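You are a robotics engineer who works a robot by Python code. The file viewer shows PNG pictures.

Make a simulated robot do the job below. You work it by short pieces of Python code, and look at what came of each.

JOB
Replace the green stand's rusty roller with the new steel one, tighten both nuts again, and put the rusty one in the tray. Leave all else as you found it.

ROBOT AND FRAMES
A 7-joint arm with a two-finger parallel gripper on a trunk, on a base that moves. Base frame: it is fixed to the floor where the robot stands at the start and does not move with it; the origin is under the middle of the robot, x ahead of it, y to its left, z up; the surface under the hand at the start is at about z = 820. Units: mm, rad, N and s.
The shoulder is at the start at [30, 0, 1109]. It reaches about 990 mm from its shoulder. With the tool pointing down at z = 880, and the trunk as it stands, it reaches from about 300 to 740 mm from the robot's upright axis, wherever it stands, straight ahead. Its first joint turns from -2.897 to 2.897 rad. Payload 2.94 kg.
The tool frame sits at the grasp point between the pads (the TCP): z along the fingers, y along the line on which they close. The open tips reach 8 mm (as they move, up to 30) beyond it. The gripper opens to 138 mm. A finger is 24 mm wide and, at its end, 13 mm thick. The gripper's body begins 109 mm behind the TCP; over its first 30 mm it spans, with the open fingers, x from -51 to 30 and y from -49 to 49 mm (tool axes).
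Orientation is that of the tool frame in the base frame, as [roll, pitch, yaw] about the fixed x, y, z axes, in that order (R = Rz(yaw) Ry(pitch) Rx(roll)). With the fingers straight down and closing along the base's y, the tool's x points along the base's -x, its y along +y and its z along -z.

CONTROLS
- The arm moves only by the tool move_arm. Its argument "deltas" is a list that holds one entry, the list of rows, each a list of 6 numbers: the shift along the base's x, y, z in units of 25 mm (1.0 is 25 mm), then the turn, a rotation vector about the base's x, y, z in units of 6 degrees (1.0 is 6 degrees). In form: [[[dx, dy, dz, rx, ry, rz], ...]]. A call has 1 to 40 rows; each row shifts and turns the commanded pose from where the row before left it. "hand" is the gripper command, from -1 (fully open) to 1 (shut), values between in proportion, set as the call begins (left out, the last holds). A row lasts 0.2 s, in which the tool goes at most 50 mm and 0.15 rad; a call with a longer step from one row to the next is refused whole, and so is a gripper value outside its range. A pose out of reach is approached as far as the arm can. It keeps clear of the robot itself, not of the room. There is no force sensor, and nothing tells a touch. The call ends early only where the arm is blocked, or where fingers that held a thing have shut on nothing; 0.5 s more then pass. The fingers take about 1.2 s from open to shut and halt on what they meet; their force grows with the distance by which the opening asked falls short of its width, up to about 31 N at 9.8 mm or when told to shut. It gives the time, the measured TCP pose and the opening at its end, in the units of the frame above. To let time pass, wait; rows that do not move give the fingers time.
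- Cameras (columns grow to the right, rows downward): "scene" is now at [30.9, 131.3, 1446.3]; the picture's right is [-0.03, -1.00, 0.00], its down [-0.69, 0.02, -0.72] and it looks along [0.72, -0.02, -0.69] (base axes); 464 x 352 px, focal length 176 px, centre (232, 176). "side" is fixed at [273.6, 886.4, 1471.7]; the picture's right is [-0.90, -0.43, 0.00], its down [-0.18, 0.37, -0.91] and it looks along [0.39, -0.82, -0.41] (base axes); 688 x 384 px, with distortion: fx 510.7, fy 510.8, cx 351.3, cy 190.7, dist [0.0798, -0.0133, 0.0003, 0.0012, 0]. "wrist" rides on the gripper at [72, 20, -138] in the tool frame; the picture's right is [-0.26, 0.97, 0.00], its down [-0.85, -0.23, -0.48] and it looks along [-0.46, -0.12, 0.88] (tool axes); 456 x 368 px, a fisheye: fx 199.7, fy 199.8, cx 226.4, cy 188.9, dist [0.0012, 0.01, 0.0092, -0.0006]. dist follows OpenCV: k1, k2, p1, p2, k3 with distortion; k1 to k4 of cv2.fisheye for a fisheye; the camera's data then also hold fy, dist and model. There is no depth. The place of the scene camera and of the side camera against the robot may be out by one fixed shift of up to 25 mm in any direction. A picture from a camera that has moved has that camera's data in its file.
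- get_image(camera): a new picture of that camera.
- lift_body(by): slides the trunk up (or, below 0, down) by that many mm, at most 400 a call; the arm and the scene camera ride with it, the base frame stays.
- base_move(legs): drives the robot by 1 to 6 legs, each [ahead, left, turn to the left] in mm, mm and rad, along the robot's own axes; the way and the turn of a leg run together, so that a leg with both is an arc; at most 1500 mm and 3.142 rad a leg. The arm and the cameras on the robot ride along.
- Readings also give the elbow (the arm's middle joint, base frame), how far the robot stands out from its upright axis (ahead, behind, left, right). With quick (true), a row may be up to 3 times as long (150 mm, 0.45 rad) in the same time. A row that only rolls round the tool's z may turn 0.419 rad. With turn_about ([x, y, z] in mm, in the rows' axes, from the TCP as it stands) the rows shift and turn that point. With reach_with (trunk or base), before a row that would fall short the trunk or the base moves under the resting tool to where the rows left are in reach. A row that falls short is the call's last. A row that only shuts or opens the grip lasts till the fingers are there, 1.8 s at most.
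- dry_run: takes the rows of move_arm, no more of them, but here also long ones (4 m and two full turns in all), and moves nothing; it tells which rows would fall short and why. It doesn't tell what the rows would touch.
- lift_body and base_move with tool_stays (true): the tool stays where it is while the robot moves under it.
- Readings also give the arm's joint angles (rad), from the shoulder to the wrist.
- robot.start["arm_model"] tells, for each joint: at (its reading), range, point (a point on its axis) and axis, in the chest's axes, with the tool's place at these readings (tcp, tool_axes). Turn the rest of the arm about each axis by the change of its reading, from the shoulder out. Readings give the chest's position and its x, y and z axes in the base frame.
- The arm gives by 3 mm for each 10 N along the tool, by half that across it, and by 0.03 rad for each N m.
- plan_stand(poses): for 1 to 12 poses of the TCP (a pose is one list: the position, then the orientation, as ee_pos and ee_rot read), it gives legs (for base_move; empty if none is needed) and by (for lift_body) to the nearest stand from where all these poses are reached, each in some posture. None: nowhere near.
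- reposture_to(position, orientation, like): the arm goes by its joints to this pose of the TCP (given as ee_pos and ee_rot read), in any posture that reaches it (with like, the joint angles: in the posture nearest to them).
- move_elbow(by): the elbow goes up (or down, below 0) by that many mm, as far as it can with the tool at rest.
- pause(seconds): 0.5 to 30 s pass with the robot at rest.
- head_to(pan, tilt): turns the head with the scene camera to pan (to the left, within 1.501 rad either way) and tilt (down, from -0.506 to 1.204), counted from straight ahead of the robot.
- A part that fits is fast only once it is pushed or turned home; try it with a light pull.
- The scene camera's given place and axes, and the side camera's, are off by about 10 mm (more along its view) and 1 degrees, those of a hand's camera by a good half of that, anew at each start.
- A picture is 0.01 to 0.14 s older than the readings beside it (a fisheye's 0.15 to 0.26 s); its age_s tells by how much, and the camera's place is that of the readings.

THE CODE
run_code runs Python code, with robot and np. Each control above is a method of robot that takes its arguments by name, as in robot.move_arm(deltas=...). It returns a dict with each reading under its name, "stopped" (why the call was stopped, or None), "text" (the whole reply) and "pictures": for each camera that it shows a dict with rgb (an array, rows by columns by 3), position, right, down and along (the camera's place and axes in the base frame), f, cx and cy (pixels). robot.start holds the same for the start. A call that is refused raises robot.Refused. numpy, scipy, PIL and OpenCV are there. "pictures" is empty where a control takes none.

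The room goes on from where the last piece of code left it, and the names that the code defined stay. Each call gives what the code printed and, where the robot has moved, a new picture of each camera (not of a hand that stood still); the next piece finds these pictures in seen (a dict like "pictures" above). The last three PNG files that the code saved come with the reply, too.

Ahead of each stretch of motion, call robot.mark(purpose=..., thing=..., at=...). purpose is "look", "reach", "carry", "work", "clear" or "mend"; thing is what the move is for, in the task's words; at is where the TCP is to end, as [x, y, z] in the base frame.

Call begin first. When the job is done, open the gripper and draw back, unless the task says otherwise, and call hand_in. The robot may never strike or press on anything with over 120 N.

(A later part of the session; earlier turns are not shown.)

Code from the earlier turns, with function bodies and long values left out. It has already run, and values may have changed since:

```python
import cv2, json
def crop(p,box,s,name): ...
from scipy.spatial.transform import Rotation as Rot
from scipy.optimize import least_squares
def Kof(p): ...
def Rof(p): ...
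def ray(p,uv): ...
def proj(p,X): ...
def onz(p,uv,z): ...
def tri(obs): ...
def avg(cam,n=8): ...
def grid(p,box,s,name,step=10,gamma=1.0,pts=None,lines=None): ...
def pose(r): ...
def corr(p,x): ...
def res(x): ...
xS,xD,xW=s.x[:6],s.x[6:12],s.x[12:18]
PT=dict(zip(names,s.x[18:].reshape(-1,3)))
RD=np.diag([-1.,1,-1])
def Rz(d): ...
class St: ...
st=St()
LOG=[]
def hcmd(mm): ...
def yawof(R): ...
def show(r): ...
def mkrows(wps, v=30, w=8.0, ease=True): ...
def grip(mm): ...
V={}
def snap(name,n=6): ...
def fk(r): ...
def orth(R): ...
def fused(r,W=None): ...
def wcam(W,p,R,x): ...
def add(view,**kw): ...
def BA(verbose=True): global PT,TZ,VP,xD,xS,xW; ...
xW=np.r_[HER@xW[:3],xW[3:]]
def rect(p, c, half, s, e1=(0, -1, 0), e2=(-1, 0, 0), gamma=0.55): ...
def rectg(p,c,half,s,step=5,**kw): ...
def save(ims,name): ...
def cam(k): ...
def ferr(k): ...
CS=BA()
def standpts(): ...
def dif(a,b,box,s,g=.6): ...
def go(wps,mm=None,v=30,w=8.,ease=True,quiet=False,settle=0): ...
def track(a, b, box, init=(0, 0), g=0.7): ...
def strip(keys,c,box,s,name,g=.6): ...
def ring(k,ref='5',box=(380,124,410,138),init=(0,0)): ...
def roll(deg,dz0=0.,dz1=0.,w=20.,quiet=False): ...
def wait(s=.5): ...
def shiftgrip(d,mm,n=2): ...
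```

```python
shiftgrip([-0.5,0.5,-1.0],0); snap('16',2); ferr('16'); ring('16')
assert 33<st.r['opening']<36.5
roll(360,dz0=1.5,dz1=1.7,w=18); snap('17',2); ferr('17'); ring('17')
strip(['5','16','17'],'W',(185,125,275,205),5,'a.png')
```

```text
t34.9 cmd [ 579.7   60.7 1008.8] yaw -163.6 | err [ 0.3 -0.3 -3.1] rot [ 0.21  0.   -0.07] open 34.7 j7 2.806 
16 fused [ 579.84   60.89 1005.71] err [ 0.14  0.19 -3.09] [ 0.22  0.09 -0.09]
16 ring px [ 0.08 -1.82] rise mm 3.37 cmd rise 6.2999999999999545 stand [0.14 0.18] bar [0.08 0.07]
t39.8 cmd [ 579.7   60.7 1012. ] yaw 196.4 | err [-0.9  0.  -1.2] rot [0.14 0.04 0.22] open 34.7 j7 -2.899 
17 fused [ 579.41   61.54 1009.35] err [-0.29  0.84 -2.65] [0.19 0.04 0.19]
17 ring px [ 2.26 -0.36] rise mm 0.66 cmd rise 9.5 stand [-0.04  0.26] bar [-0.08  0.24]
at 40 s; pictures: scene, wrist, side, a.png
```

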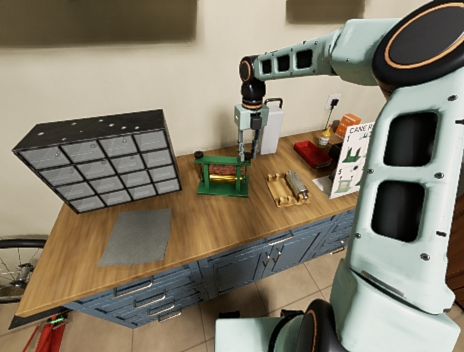

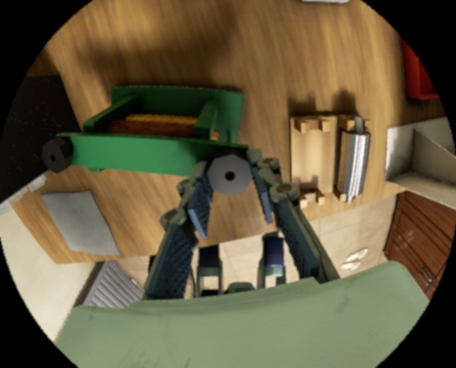

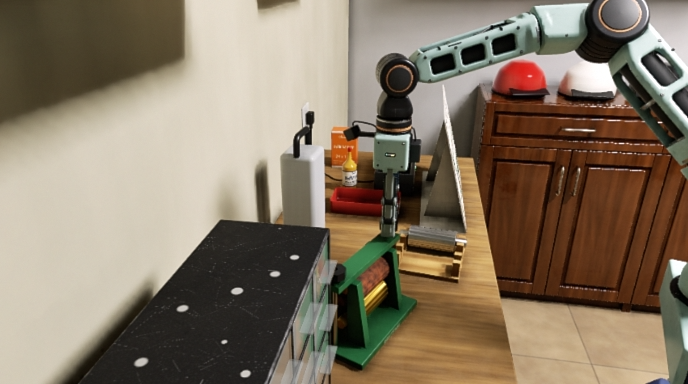

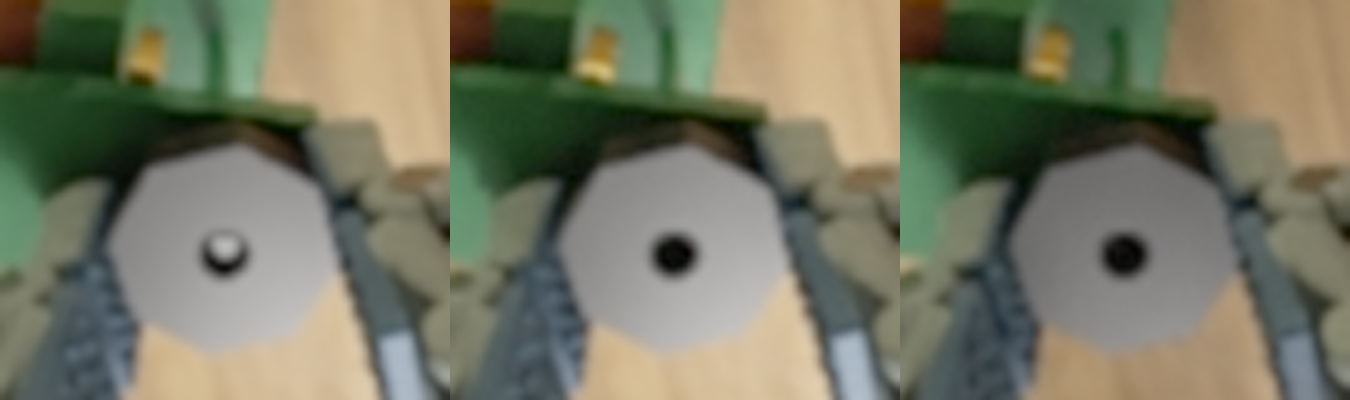

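```python
ring('17',init=(-.3,-3.5))
d=track(V['5']['D'],V['17']['D'],(380,124,410,138),init=(-.3,-3.5))
assert -d[1]/.54>5.8
robot.mark(purpose='carry',thing='right nut',at=[420,60,857])
go([579.7,60.7,1016,196.4],v=4); snap('18',2); ferr('18'); ring('18',init=(-.3,-5.7))
```

```text
17 ring px [ 0.04 -3.82] rise mm 7.08 cmd rise 9.5 stand [-0.04  0.26] bar [-0.08  0.24]
t40.3 cmd [ 579.7   60.7 1016. ] yaw 196.4 | err [-2.3  0.5 -2.7] rot [ 0.25  0.07 -0.07] open 34.7 j7 -2.899 
18 fused [ 578.19   61.48 1013.23] err [-1.51  0.78 -2.77] [ 0.26  0.08 -0.03]
18 ring px [ 0.89 -5.95] rise mm 11.02 cmd rise 13.5 stand [-0.03  0.25] bar [-0.08  0.24]
at 40 s; pictures: scene, wrist, side
```

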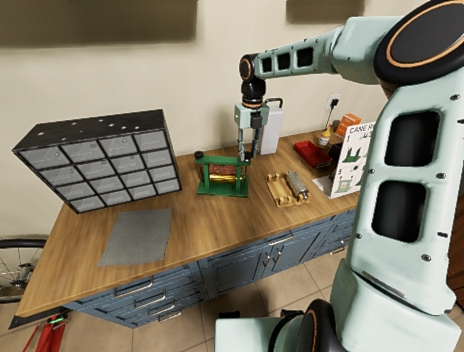

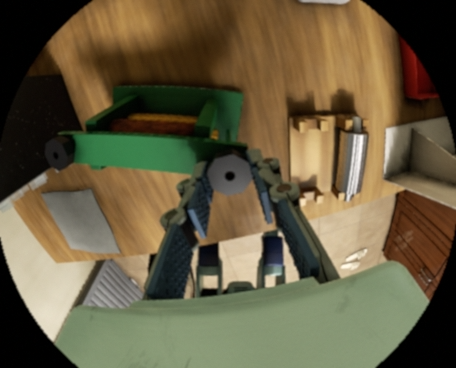

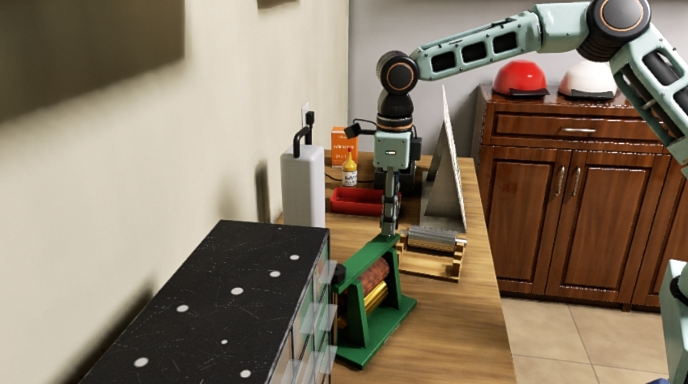

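```python
save([rectg(CS['S'],[550,0,820],(500,400),1.2,step=50,gamma=.8)],'a.png')
```

```text
at 40 s; pictures: a.png
```

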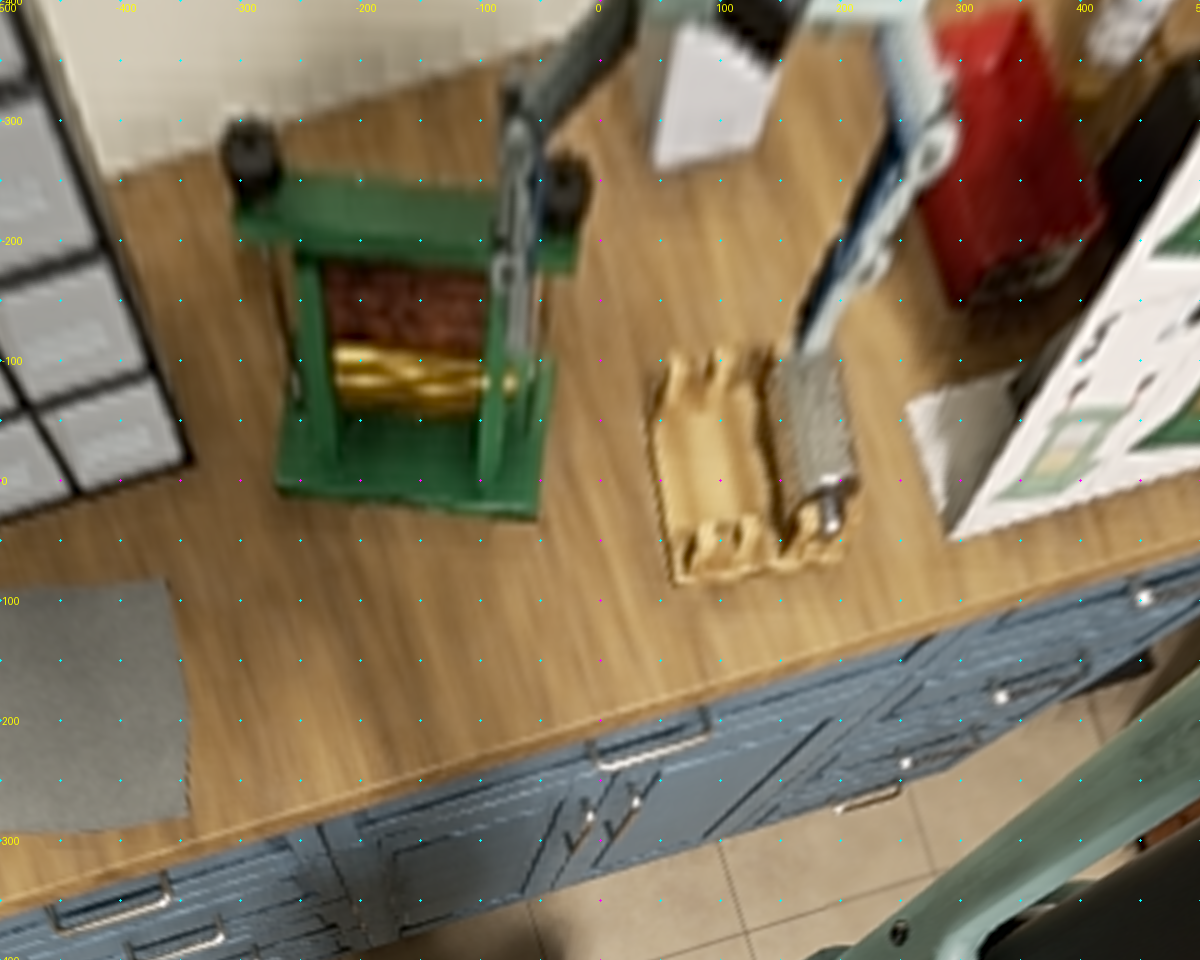

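```python
def mkrows(wps,v=30,w=8.,ease=True):
    vs=np.array([q[4] if len(q)>4 else v for q in wps],float)
    Q=np.array([list(st.p)+[st.yaw]]+[list(q)[:4] for q in wps],float)
    d=np.diff(Q,axis=0); T=np.maximum(np.linalg.norm(d[:,:3],axis=1)/vs,np.abs(d[:,3])/w); S=np.r_[0,np.cumsum(T)]
    tot=S[-1]
    if ease and tot>1.5:
        n=int(np.ceil(tot-1))+2; wts=np.ones(n); wts[0]=wts[-1]=.5
    else: n=max(1,int(np.ceil(tot))); wts=np.ones(n)
    s=np.r_[0,np.cumsum(wts)]/wts.sum()*tot
    Pq=np.array([np.interp(s,S,Q[:,i]) for i in range(4)]).T; D=np.diff(Pq,axis=0)
    return [[a[0]/25,a[1]/25,a[2]/25,0,0,a[3]/6] for a in D.tolist()],Q[-1]
def dry(wps,**k):
    rows,_=mkrows(wps,**k); t=robot.dry_run(deltas=[rows])['text']; print(len(rows),t); return 'every row' in t
st.p=st.p+[-0.2,0.6,-2.6]   # fold the standing offset into my record of the commanded pose
wp=[[580,61.3,1040,196.4,10],[550,52,1048,165],[500,35,1025,115],[455,20,960,60],[440,15,900,25],[440,15,872,16.4,15]]
assert dry(wp,w=8.4)
go(wp,w=8.4,settle=1); snap('19'); ferr('19')
D=corr(V['19']['D'],xD); p=fused(V['19']['r'],V['19']['W'])[0]
save([rectg(D,[p[0],p[1],850],40,7,e1=CS['D']['right'],e2=(0,0,-1)),rectg(D,[579.7,61.3,970],40,7,e1=CS['D']['right'],e2=(0,0,-1))],'a.png')
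```

```text
26 every row is in reach
t45.9 cmd [440.  15. 872.] yaw 16.4 | err [-0.8 -2.3 -1.8] rot [ 0.18  0.11 -0.09] open 35.2 j7 -0.051 
19 fused [439.06  13.2  871.1 ] err [-0.94 -1.8  -0.9 ] [ 0.15  0.07 -0.13]
at 46 s; pictures: scene, wrist, side, a.png
```

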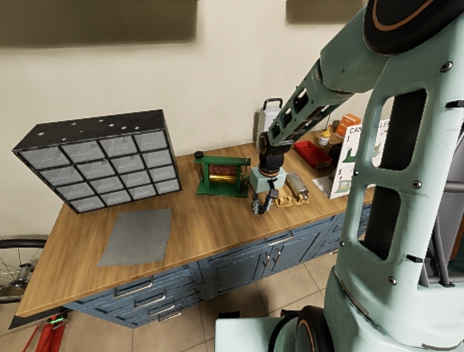

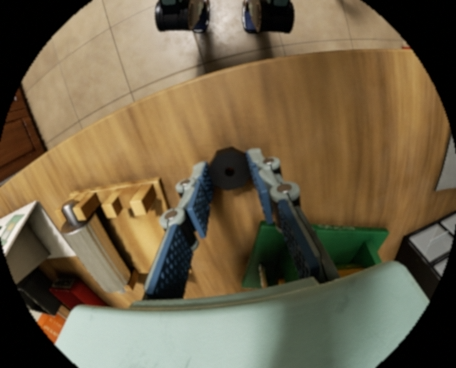

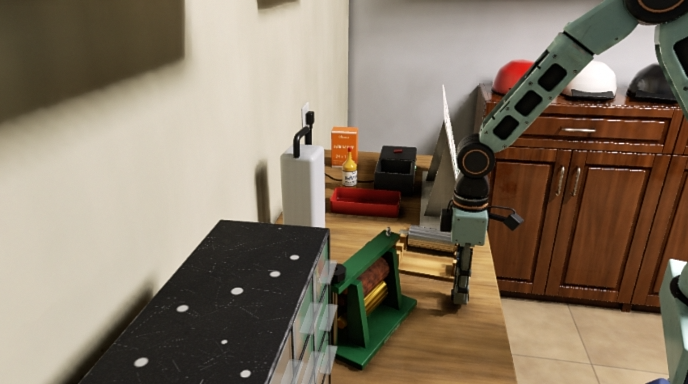

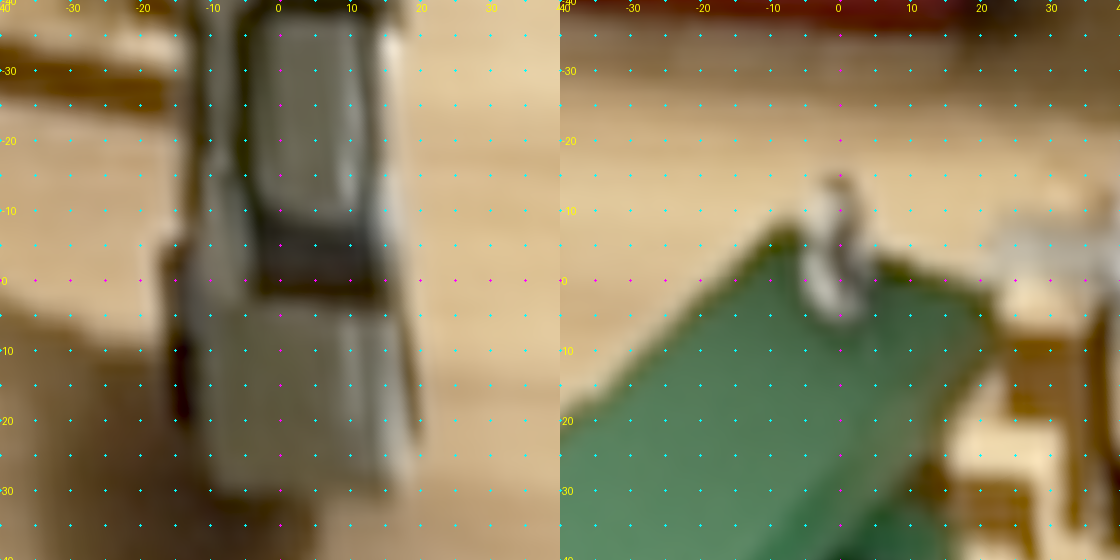

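```python
strip(['18','19'],'W',(190,135,270,205),9,'a.png',g=.45)
ring('19')
save(dif(V['0']['D'],V['19']['D'],(325,205,425,376),5),'b.png')
def toolcam(k): 
    return wcam(V[k]['W'],np.zeros(3),RD,xW)   # tool at origin, yaw 0
save([rectg(toolcam('18'),[0,0,-13.4],30,8,gamma=.45),rectg(toolcam('19'),[0,0,-13.4],30,8,gamma=.45),rectg(toolcam('19'),[0,0,-19],30,8,gamma=.45)],'c.png')
```

```text
19 ring px [-7.31 -7.04] rise mm 13.03 cmd rise -130.5 stand [0.05 0.12] bar [-0.28  0.31]
at 46 s; pictures: a.png, b.png, c.png
```

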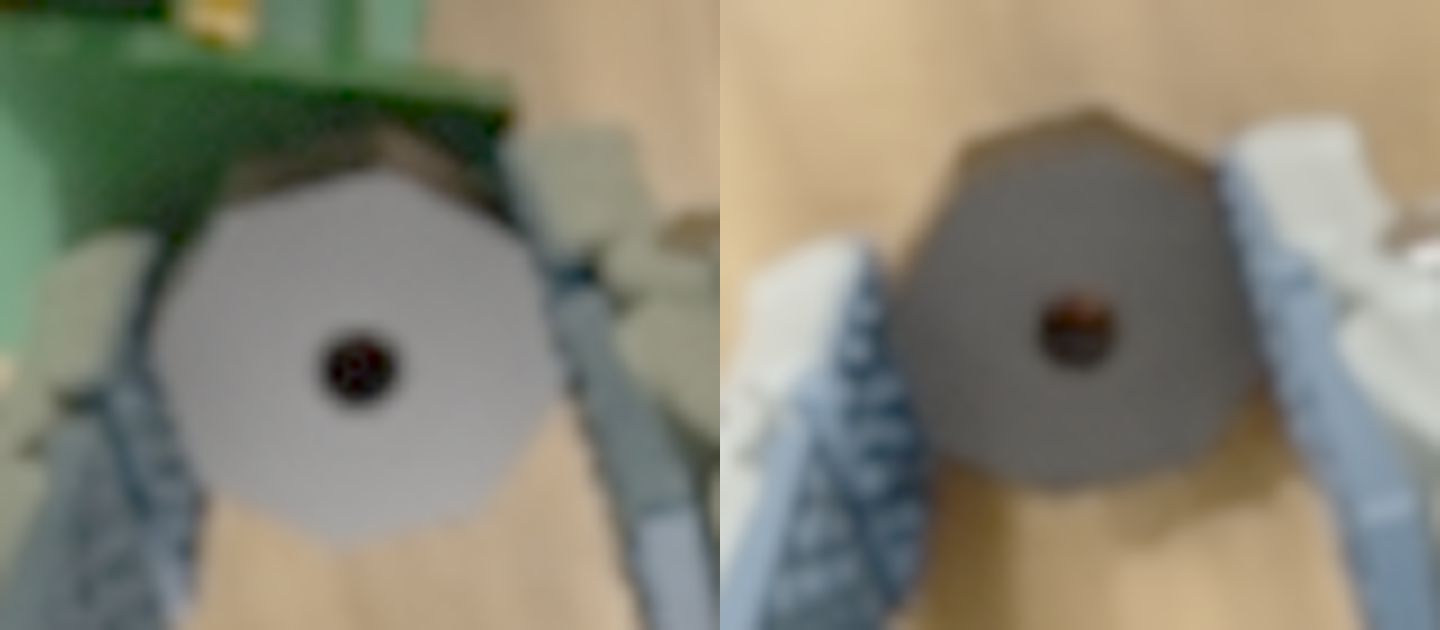

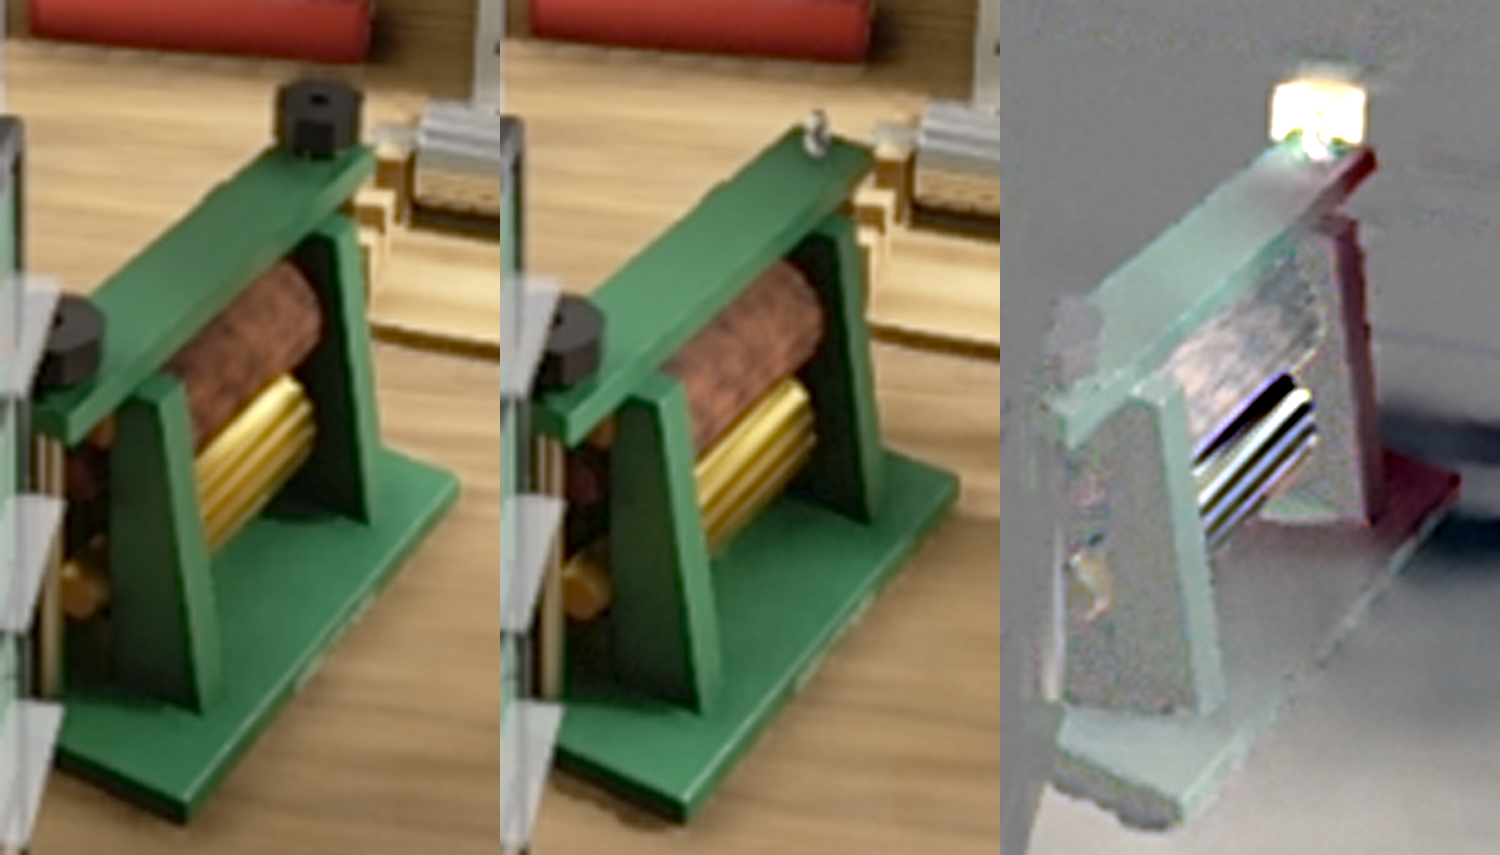

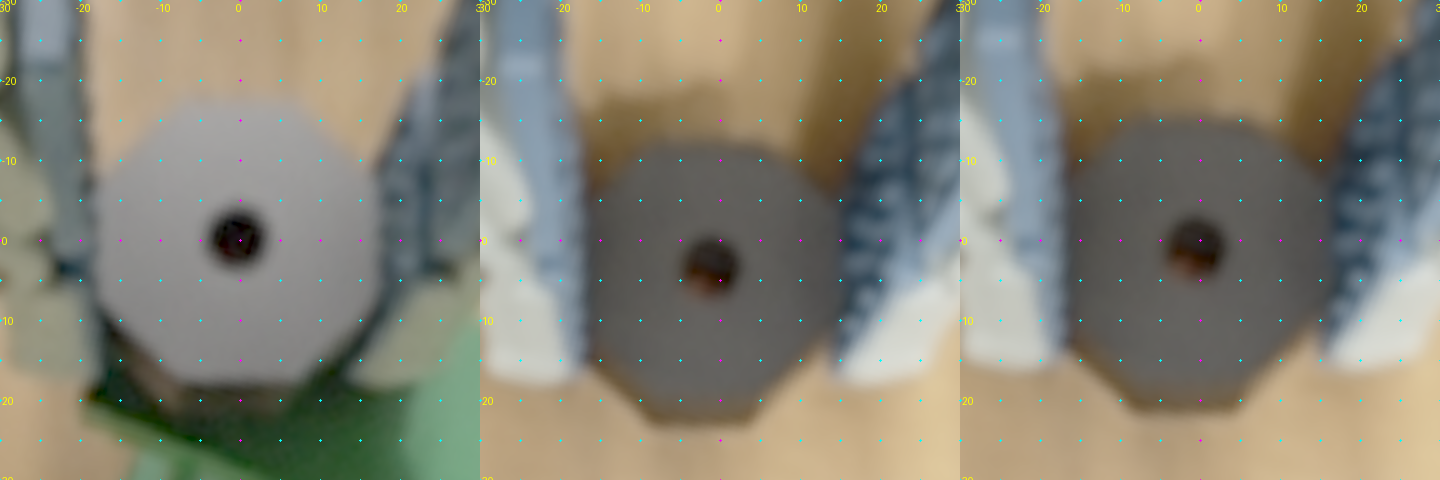

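```python
from scipy.ndimage import map_coordinates
def edgefit(p,segs_fn,x0,chan=None,rng=2.5,it=6,prior=None,n=7,sign=None):
    # segs_fn(x)-> list of (A,B) 3D segments; snap to strongest gradient along the normal
    img=(p['fl']/255)**.7
    img=cv2.GaussianBlur(img.astype(np.float32),(0,0),.6); x=np.array(x0,float)
    def samp(x):
        S=np.array(segs_fn(x)); t=np.linspace(.2,.8,n)[None,:,None]
        return (S[:,:1]*(1-t)+S[:,1:]*t).reshape(-1,3),np.repeat(S[:,1]-S[:,0],n,0)
    for i in range(it):
        X,T=samp(x); uv=proj(p,X); t=proj(p,X+T*1e-3)-uv; t/=np.linalg.norm(t,axis=1)[:,None]; N=np.c_[-t[:,1],t[:,0]]
        r_=rng if i<2 else min(rng,1.3); s=np.arange(-r_,r_+.01,.1); Q=uv[:,None]+s[None,:,None]*N[:,None]
        prof=np.stack([map_coordinates(img[...,c],[Q[...,1],Q[...,0]],order=3,mode='nearest') for c in range(3)],-1)
        g=np.linalg.norm(np.gradient(prof,axis=1),axis=2); j=g.argmax(1); wgt=np.minimum(1,g.max(1)/.004)*((j>0)&(j<len(s)-1)); tg=uv+s[j][:,None]*N
        f=lambda x:np.r_[wgt*((proj(p,samp(x)[0])-tg)*N).sum(1)/.3,prior(x) if prior else []]
        o=least_squares(f,x,loss='soft_l1',x_scale='jac'); x=o.x
    return x,np.sqrt(np.mean(o.fun**2))*.3,(wgt>.3).mean()
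def octo(x,af=35.,idx=range(8),low=(),h=16):
    # x: cx,cy,ztop,flat normal angle(deg),tiltx,tilty(deg)
    R=Rot.from_rotvec([x[4],x[5],0],degrees=True).as_matrix() if len(x)>4 else np.eye(3)
    a=np.radians(x[3]-22.5+45*np.arange(9)); P=np.c_[np.cos(a),np.sin(a),0*a]*af/2/np.cos(np.pi/8)
    return [(x[:3]+R@P[i],x[:3]+R@P[i+1]) for i in idx]+[(x[:3]+R@(P[i]-[0,0,h]),x[:3]+R@(P[i+1]-[0,0,h])) for i in low]
for k in ['4','5','9','11','12','14','15','16','17','18']:
    print(k,*edgefit(toolcam(k),lambda x:octo(x),[0,0,-13.4,0]))
print(*edgefit(toolcam('19'),lambda x:octo(x,idx=[0,1,2,6,7],low=[3,4,5]),[0,0,-22,0,0,-4]))
x,_,_=edgefit(toolcam('19'),lambda x:octo(x,idx=[0,1,2,6,7],low=[3,4,5]),[0,0,-22,0,0,-4])
grid(toolcam('19'),(190,135,270,205),12,'a.png',gamma=.45,lines=octo(x,low=[3,4,5]))
```

```text
4 [ -0.37   0.6  -13.7    0.3 ] 0.24714613659331486 1.0
5 [ -1.19   0.48 -11.25  -0.02] 0.16981404930580007 0.9642857142857143
9 [  1.61  -0.06 -11.14  -0.58] 0.21027825771674855 0.9285714285714286
11 [ 0.84  1.68 -9.38  0.49] 0.2147641377819154 1.0
12 [-0.7   0.54 -9.5  -0.17] 0.17070305578558295 0.9821428571428571
14 [  0.32  -0.28 -14.99   0.15] 0.21363333482541166 0.9642857142857143
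15 [  0.52  -0.77 -13.9    0.2 ] 0.20677003903824048 0.9642857142857143
16 [ -1.2    0.52 -11.35   0.31] 0.19748442773811806 1.0
17 [ -0.82   0.37 -12.     0.39] 0.1817533152717287 0.9821428571428571
18 [ -0.85   0.37 -11.91   0.61] 0.24966550724526104 0.9821428571428571
[  0.73  -0.12 -25.24   1.01   0.57  -6.82] 0.21927710555939406 0.9464285714285714
at 46 s; pictures: a.png
```

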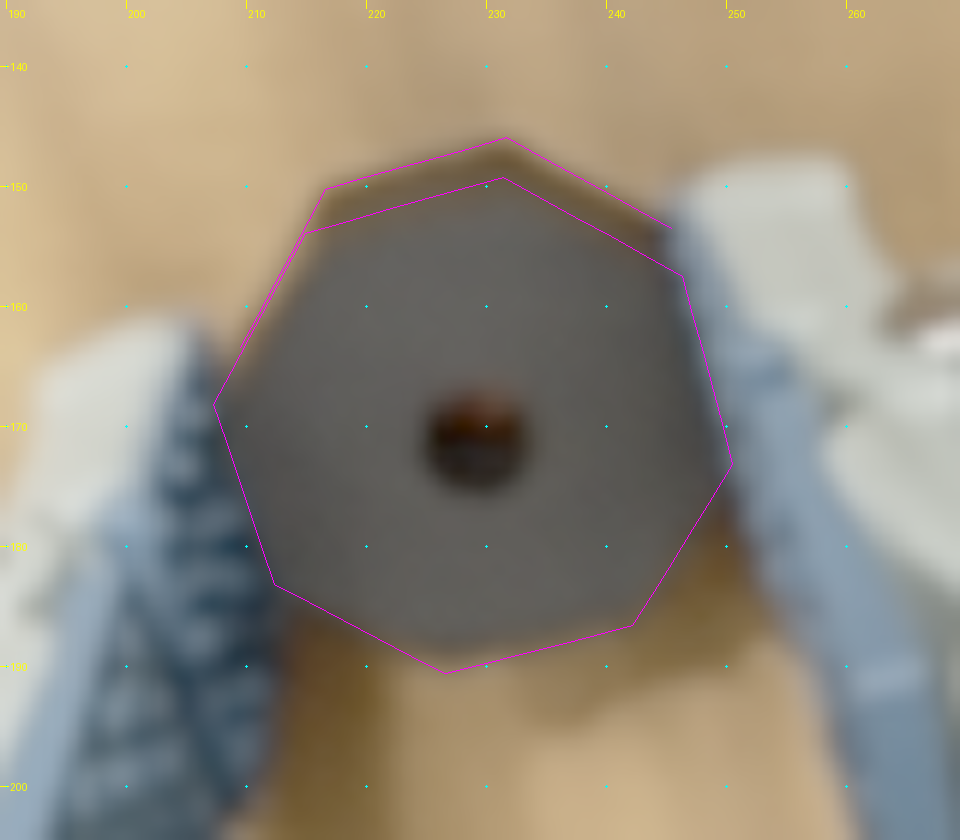

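```python
go([440,15,866.5,16.4],v=3,settle=1); snap('20'); ferr('20')
print(*edgefit(toolcam('20'),lambda x:octo(x,idx=[0,1,2,6,7],low=[3,4,5]),[0,0,-24,0,0,-4]))
strip(['19','20'],'W',(190,135,270,215),9,'a.png',g=.45)
```

```text
t46.7 cmd [440.   15.  866.5] yaw 16.4 | err [ 0.4 -2.  -1. ] rot [0.18 0.11 0.02] open 35.2 j7 -0.047 
20 fused [440.35  12.98 865.78] err [ 0.35 -2.02 -0.72] [ 0.12  0.11 -0.02]
[ -1.49  -0.17 -22.9    1.43   1.43 -13.  ] 0.23722659317028058 0.9107142857142857
at 47 s; pictures: scene, wrist, side, a.png
```

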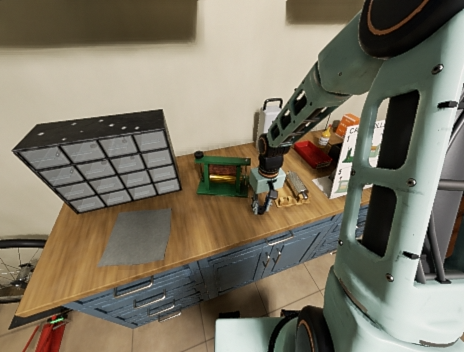

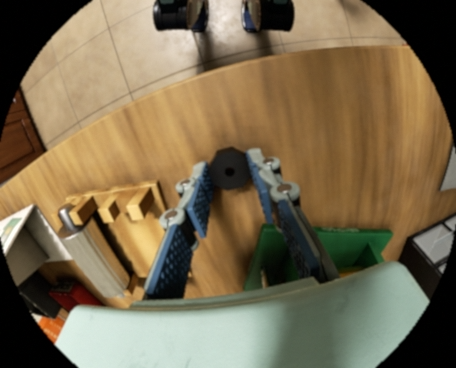

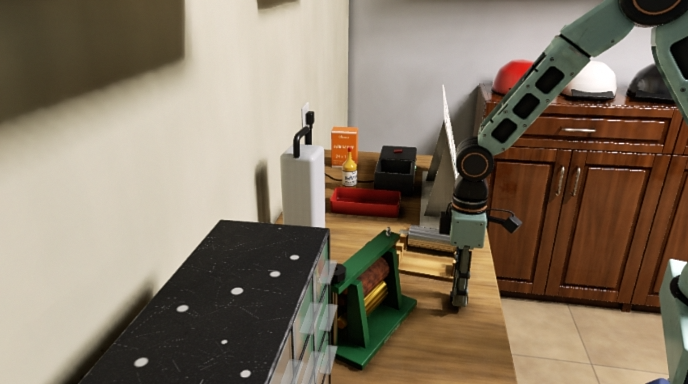

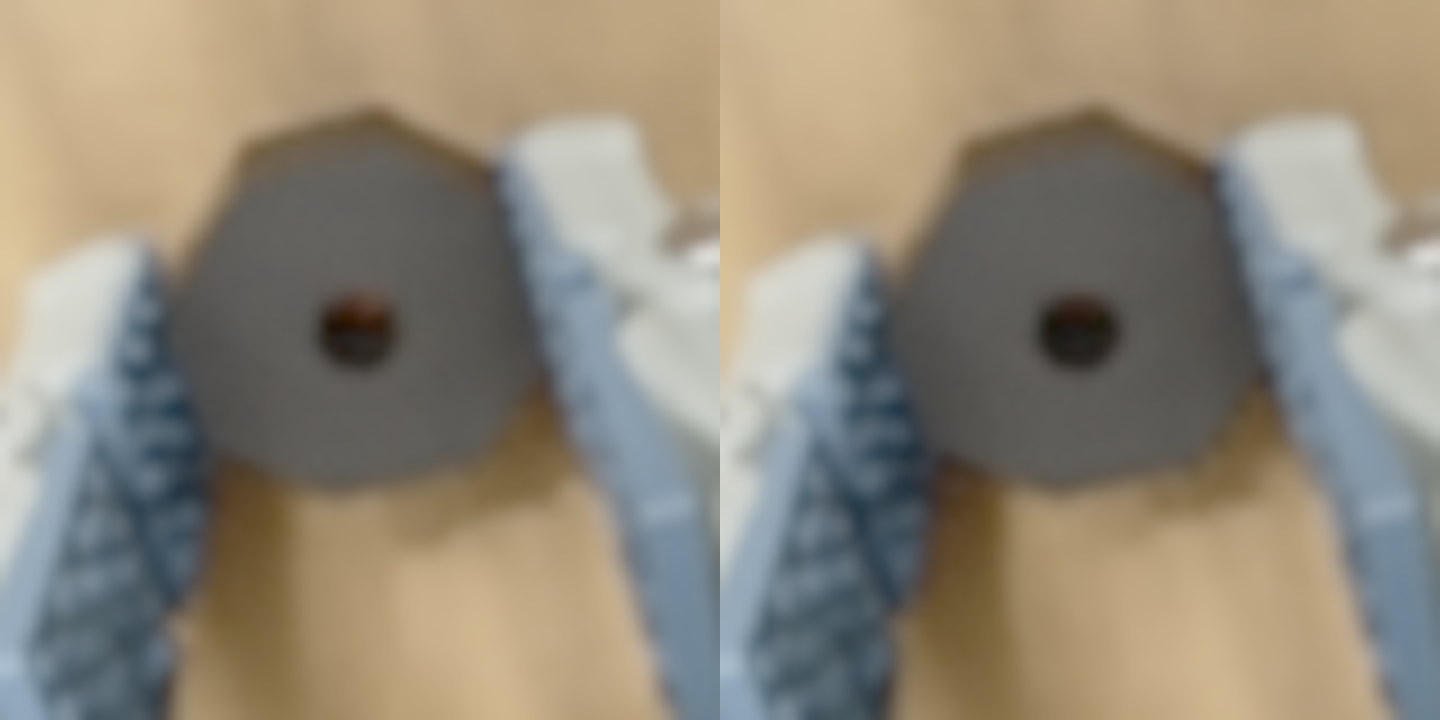

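```python
go([440,15,861.5,16.4],v=3,settle=1); snap('21'); ferr('21')
print(*edgefit(toolcam('21'),lambda x:octo(x,idx=[0,1,2,6,7],low=[3,4,5]),[0,0,-24,0,0,-4]))
strip(['20','21'],'W',(190,135,270,215),9,'a.png',g=.45)
print(track(V['19']['D'],V['20']['D'],(455,195,490,240),init=(0,2.5)),track(V['20']['D'],V['21']['D'],(455,197,490,242),init=(0,1.5)))
```

```text
t47.6 cmd [440.   15.  861.5] yaw 16.4 | err [-0.1 -1.4  0.1] rot [-0.   -0.12  0.08] open 35.2 j7 -0.04 
21 fused [439.89  13.89 863.1 ] err [-0.11 -1.11  1.6 ] [ 0.07 -0.19  0.05]
[ -0.75  -0.18 -23.79   1.13   1.58 -11.17] 0.25226576517925586 0.9107142857142857
[-1.08  2.76] [0.41 1.68]
at 48 s; pictures: scene, wrist, side, a.png
```

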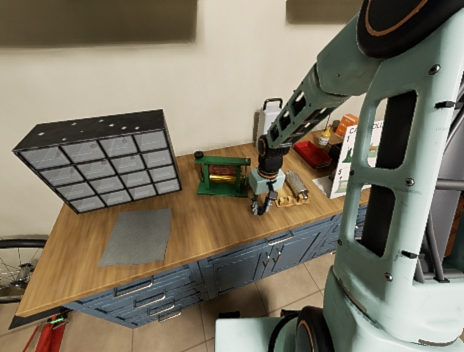

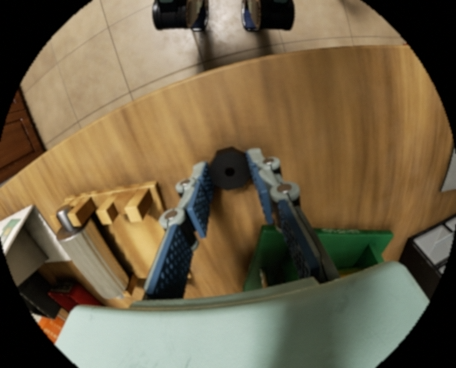

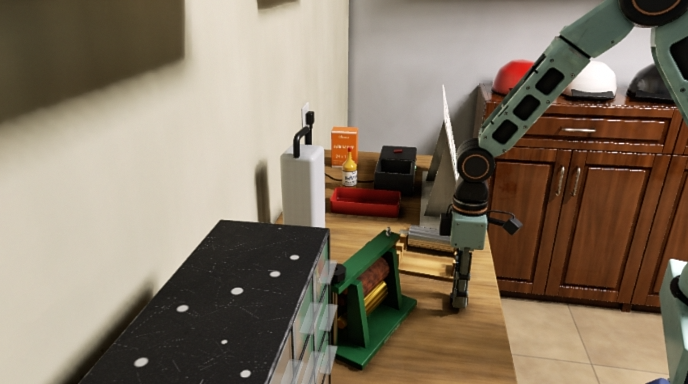

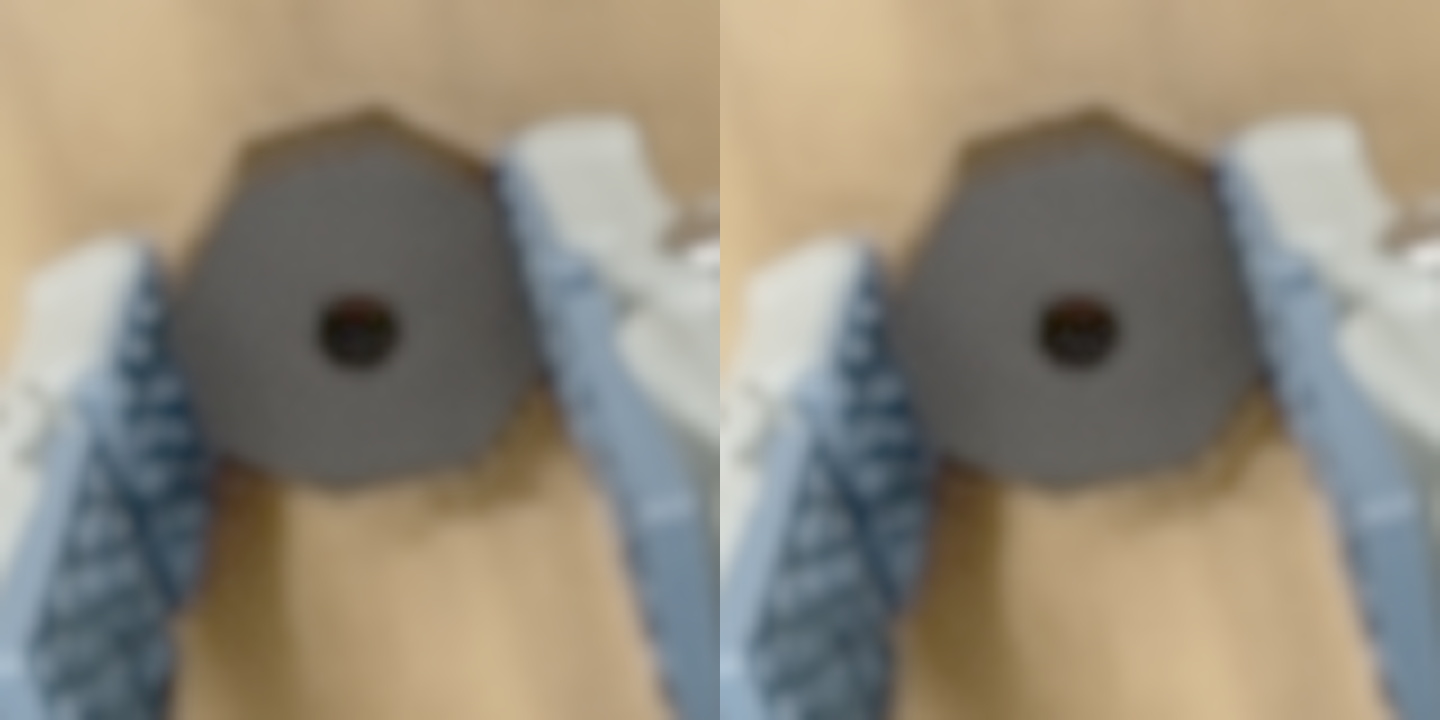

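```python
robot.mark(purpose='clear',thing='right nut',at=[440,15,862])
grip(56); snap('22'); ferr('22')
print(*edgefit(toolcam('22'),lambda x:octo(x,idx=[0,1,2,6,7],low=[3,4,5]),[0,0,-22,0]))
strip(['21','22'],'W',(190,135,270,215),9,'a.png',g=.45)
print(track(V['21']['D'],V['22']['D'],(455,197,490,242),init=(0,.5)))
# clearance of the hand camera from the drawer cabinet
o=[]
for k,c in [('0','D'),('3','D'),('4','D')]:
    p,R=fused(V[k]['r'],V[k]['W']); e=R@np.array([72,20,0.]); e/=np.linalg.norm(e)
    o.append(rectg(corr(V[k]['D'],xD),p+e*80+[0,0,150],40,6,e1=e,e2=(0,0,-1)))
save(o,'b.png')
```

```text
t48.4 cmd [440.   15.  861.5] yaw 16.4 | err [-0.6 -0.3 -1.3] rot [-0.   -0.12  0.08] open 56.6 j7 -0.038 
22 fused [439.84  14.45 861.08] err [-0.16 -0.55 -0.42] [ 0.04 -0.18  0.05]
[  2.49   0.1  -24.71   0.44] 0.32883955232487055 1.0
[-0.03  1.  ]
at 48 s; pictures: scene, wrist, side, a.png, b.png
```

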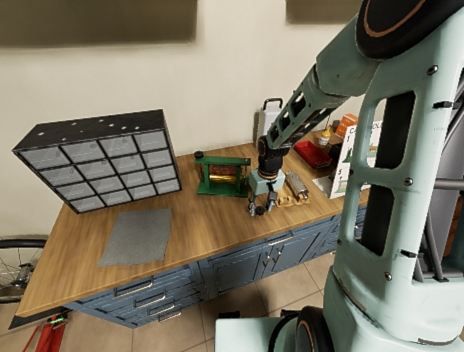

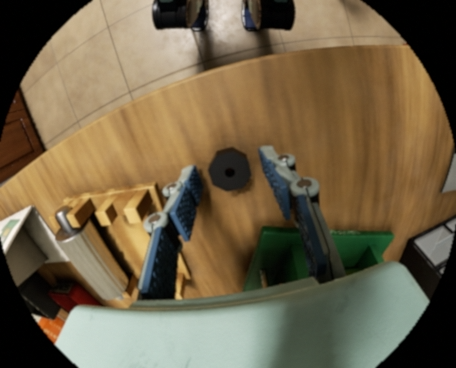

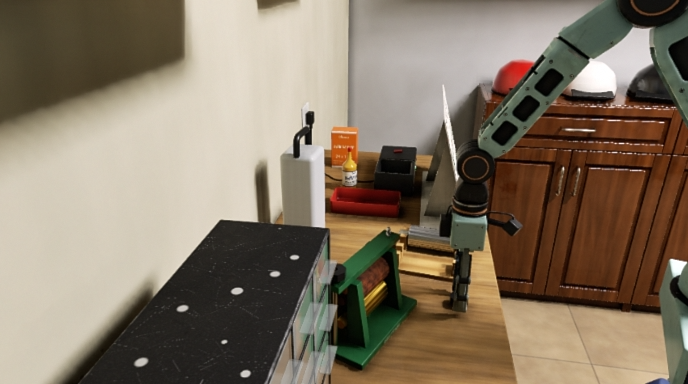

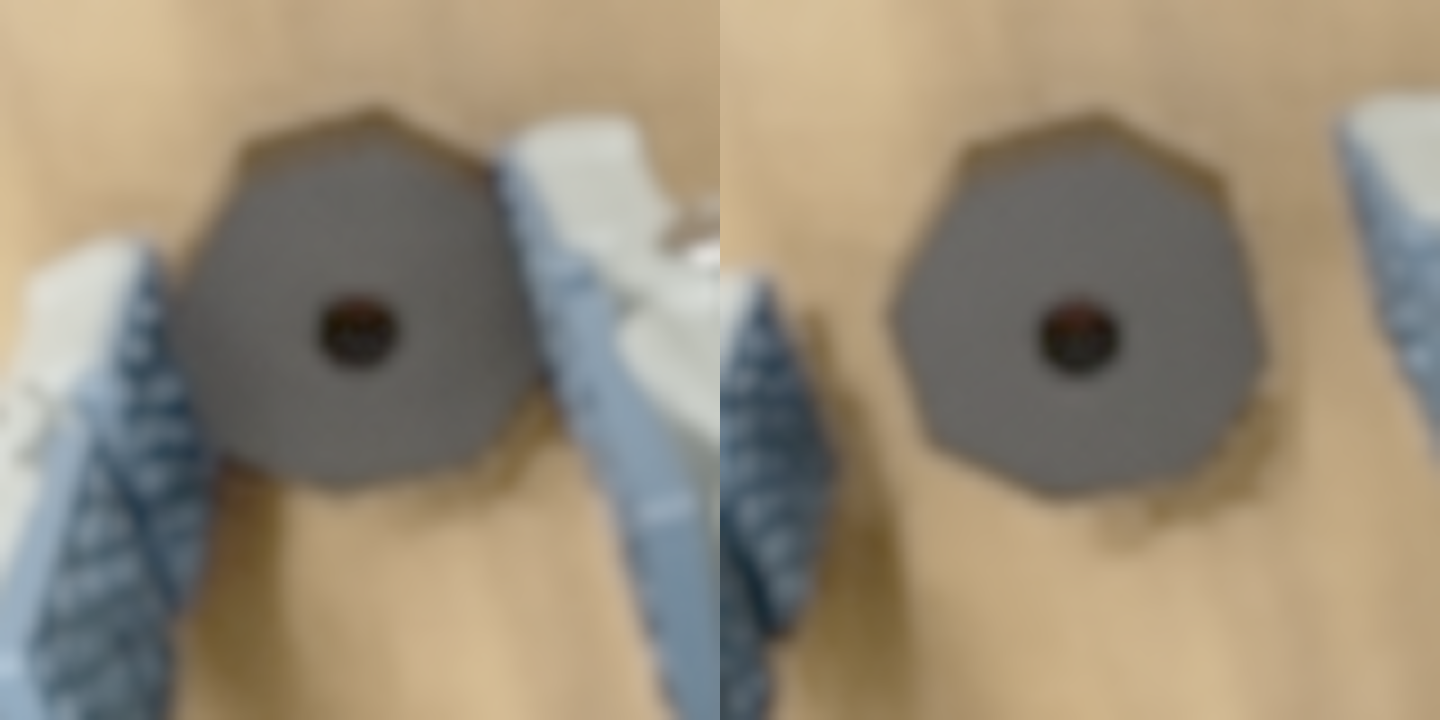

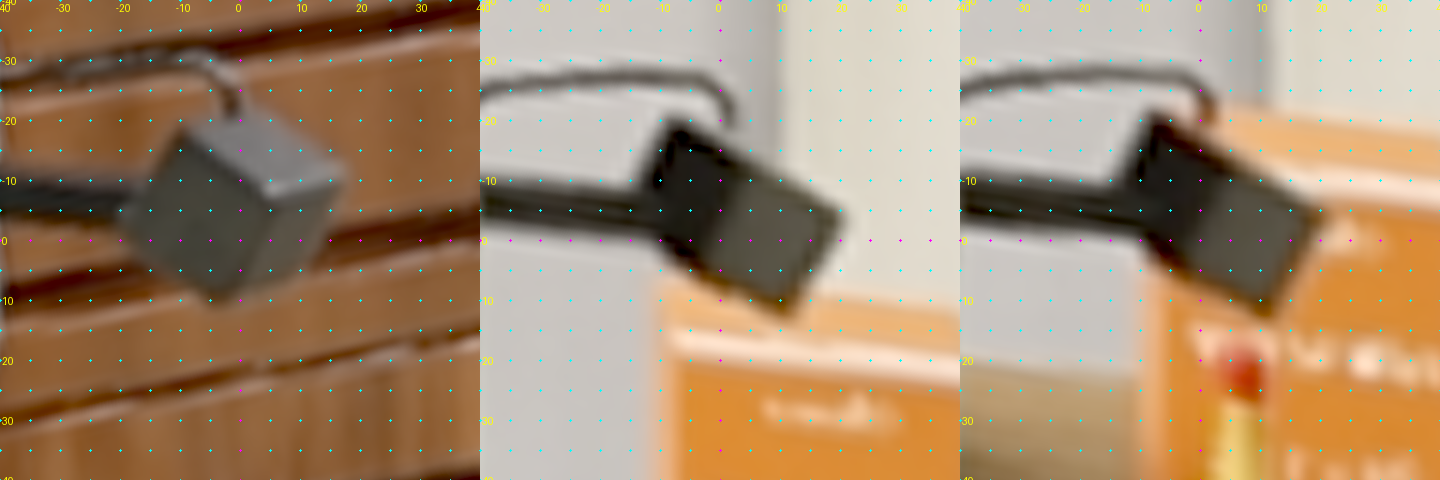

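```python
print(*edgefit(CS['1'],lambda x:octo(np.r_[x[:2],989.5,x[2]],idx=[0,1,4,5,7]),[599.8,246.6,16]))
robot.mark(purpose='reach',thing='left nut',at=[600,247,1002])
wp=[[440,15,895,16.4,25],[455,55,985,-30],[500,135,1045,-80],[565,215,1052,-130],[600.5,247,1035,-163.6]]
assert dry(wp,w=8.4)
go(wp,w=8.4,settle=2); snap('23'); ferr('23'); print(st.r['text'])
print(*edgefit(toolcam('23'),lambda x:octo(x),[0,0,-45,0]))
print(*edgefit(cam('23'),lambda x:octo(np.r_[x[:2],989.5,x[2]],af=x[3]),[599.8,246.6,16,35]))
grid(cam('23'),(0,0,456,320),3,'a.png',step=20,gamma=.6,pts=[PT[k] for k in PT])
save([rectg(cam('23'),PT['nutL'],35,8,gamma=.45),rectg(corr(V['23']['D'],xD),[441,15,830],35,8,e1=CS['D']['right'],e2=(0,0,-1))],'b.png')
```

```text
[599.41 246.78  15.71] 0.3041977656640897 0.9714285714285714
24 every row is in reach
t53.8 cmd [ 600.5  247.  1035. ] yaw -163.6 | err [-0.8  0.1 -1.2] rot [ 0.36 -0.07 -0.01] open 56.6 j7 3.007 
23 fused [ 599.88  247.32 1034.8 ] err [-0.62  0.32 -0.2 ] [ 0.35  0.   -0.07]
time: 53.8
ee_pos: [599.7, 247.1, 1033.8]
ee_rot: [-3.136, -0.003, 0.286]
opening: 56.6
joint angles: [-0.74, 0.841, -0.696, 1.031, 0.51, 1.422, 3.007]
elbow: [255.6, 178.9, 1331.5]
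joints allow a turn about the tool's z of: [0.0, -6.283]
trunk travel left (down, up): [-329.0, 125.0]
robot x, y, heading: [-2.0, 0.6, 0.004]
stands out: [698.0, 283.0, 300.0, 283.0]
chest position: [0.1, 0.3, 1109.3]
chest axes: [[1.0, 0.0, 0.0], [0.0, 1.0, 0.0001], [0.0, -0.0001, 1.0]]
head pan, tilt: [-0.033, 0.766]
[ -2.03   0.3  -44.14  -1.25] 0.3442733118382299 0.9642857142857143
[601.5  247.88  15.25  35.23] 0.3306570215640497 0.9642857142857143
at 54 s; pictures: scene, wrist, side, a.png, b.png
```

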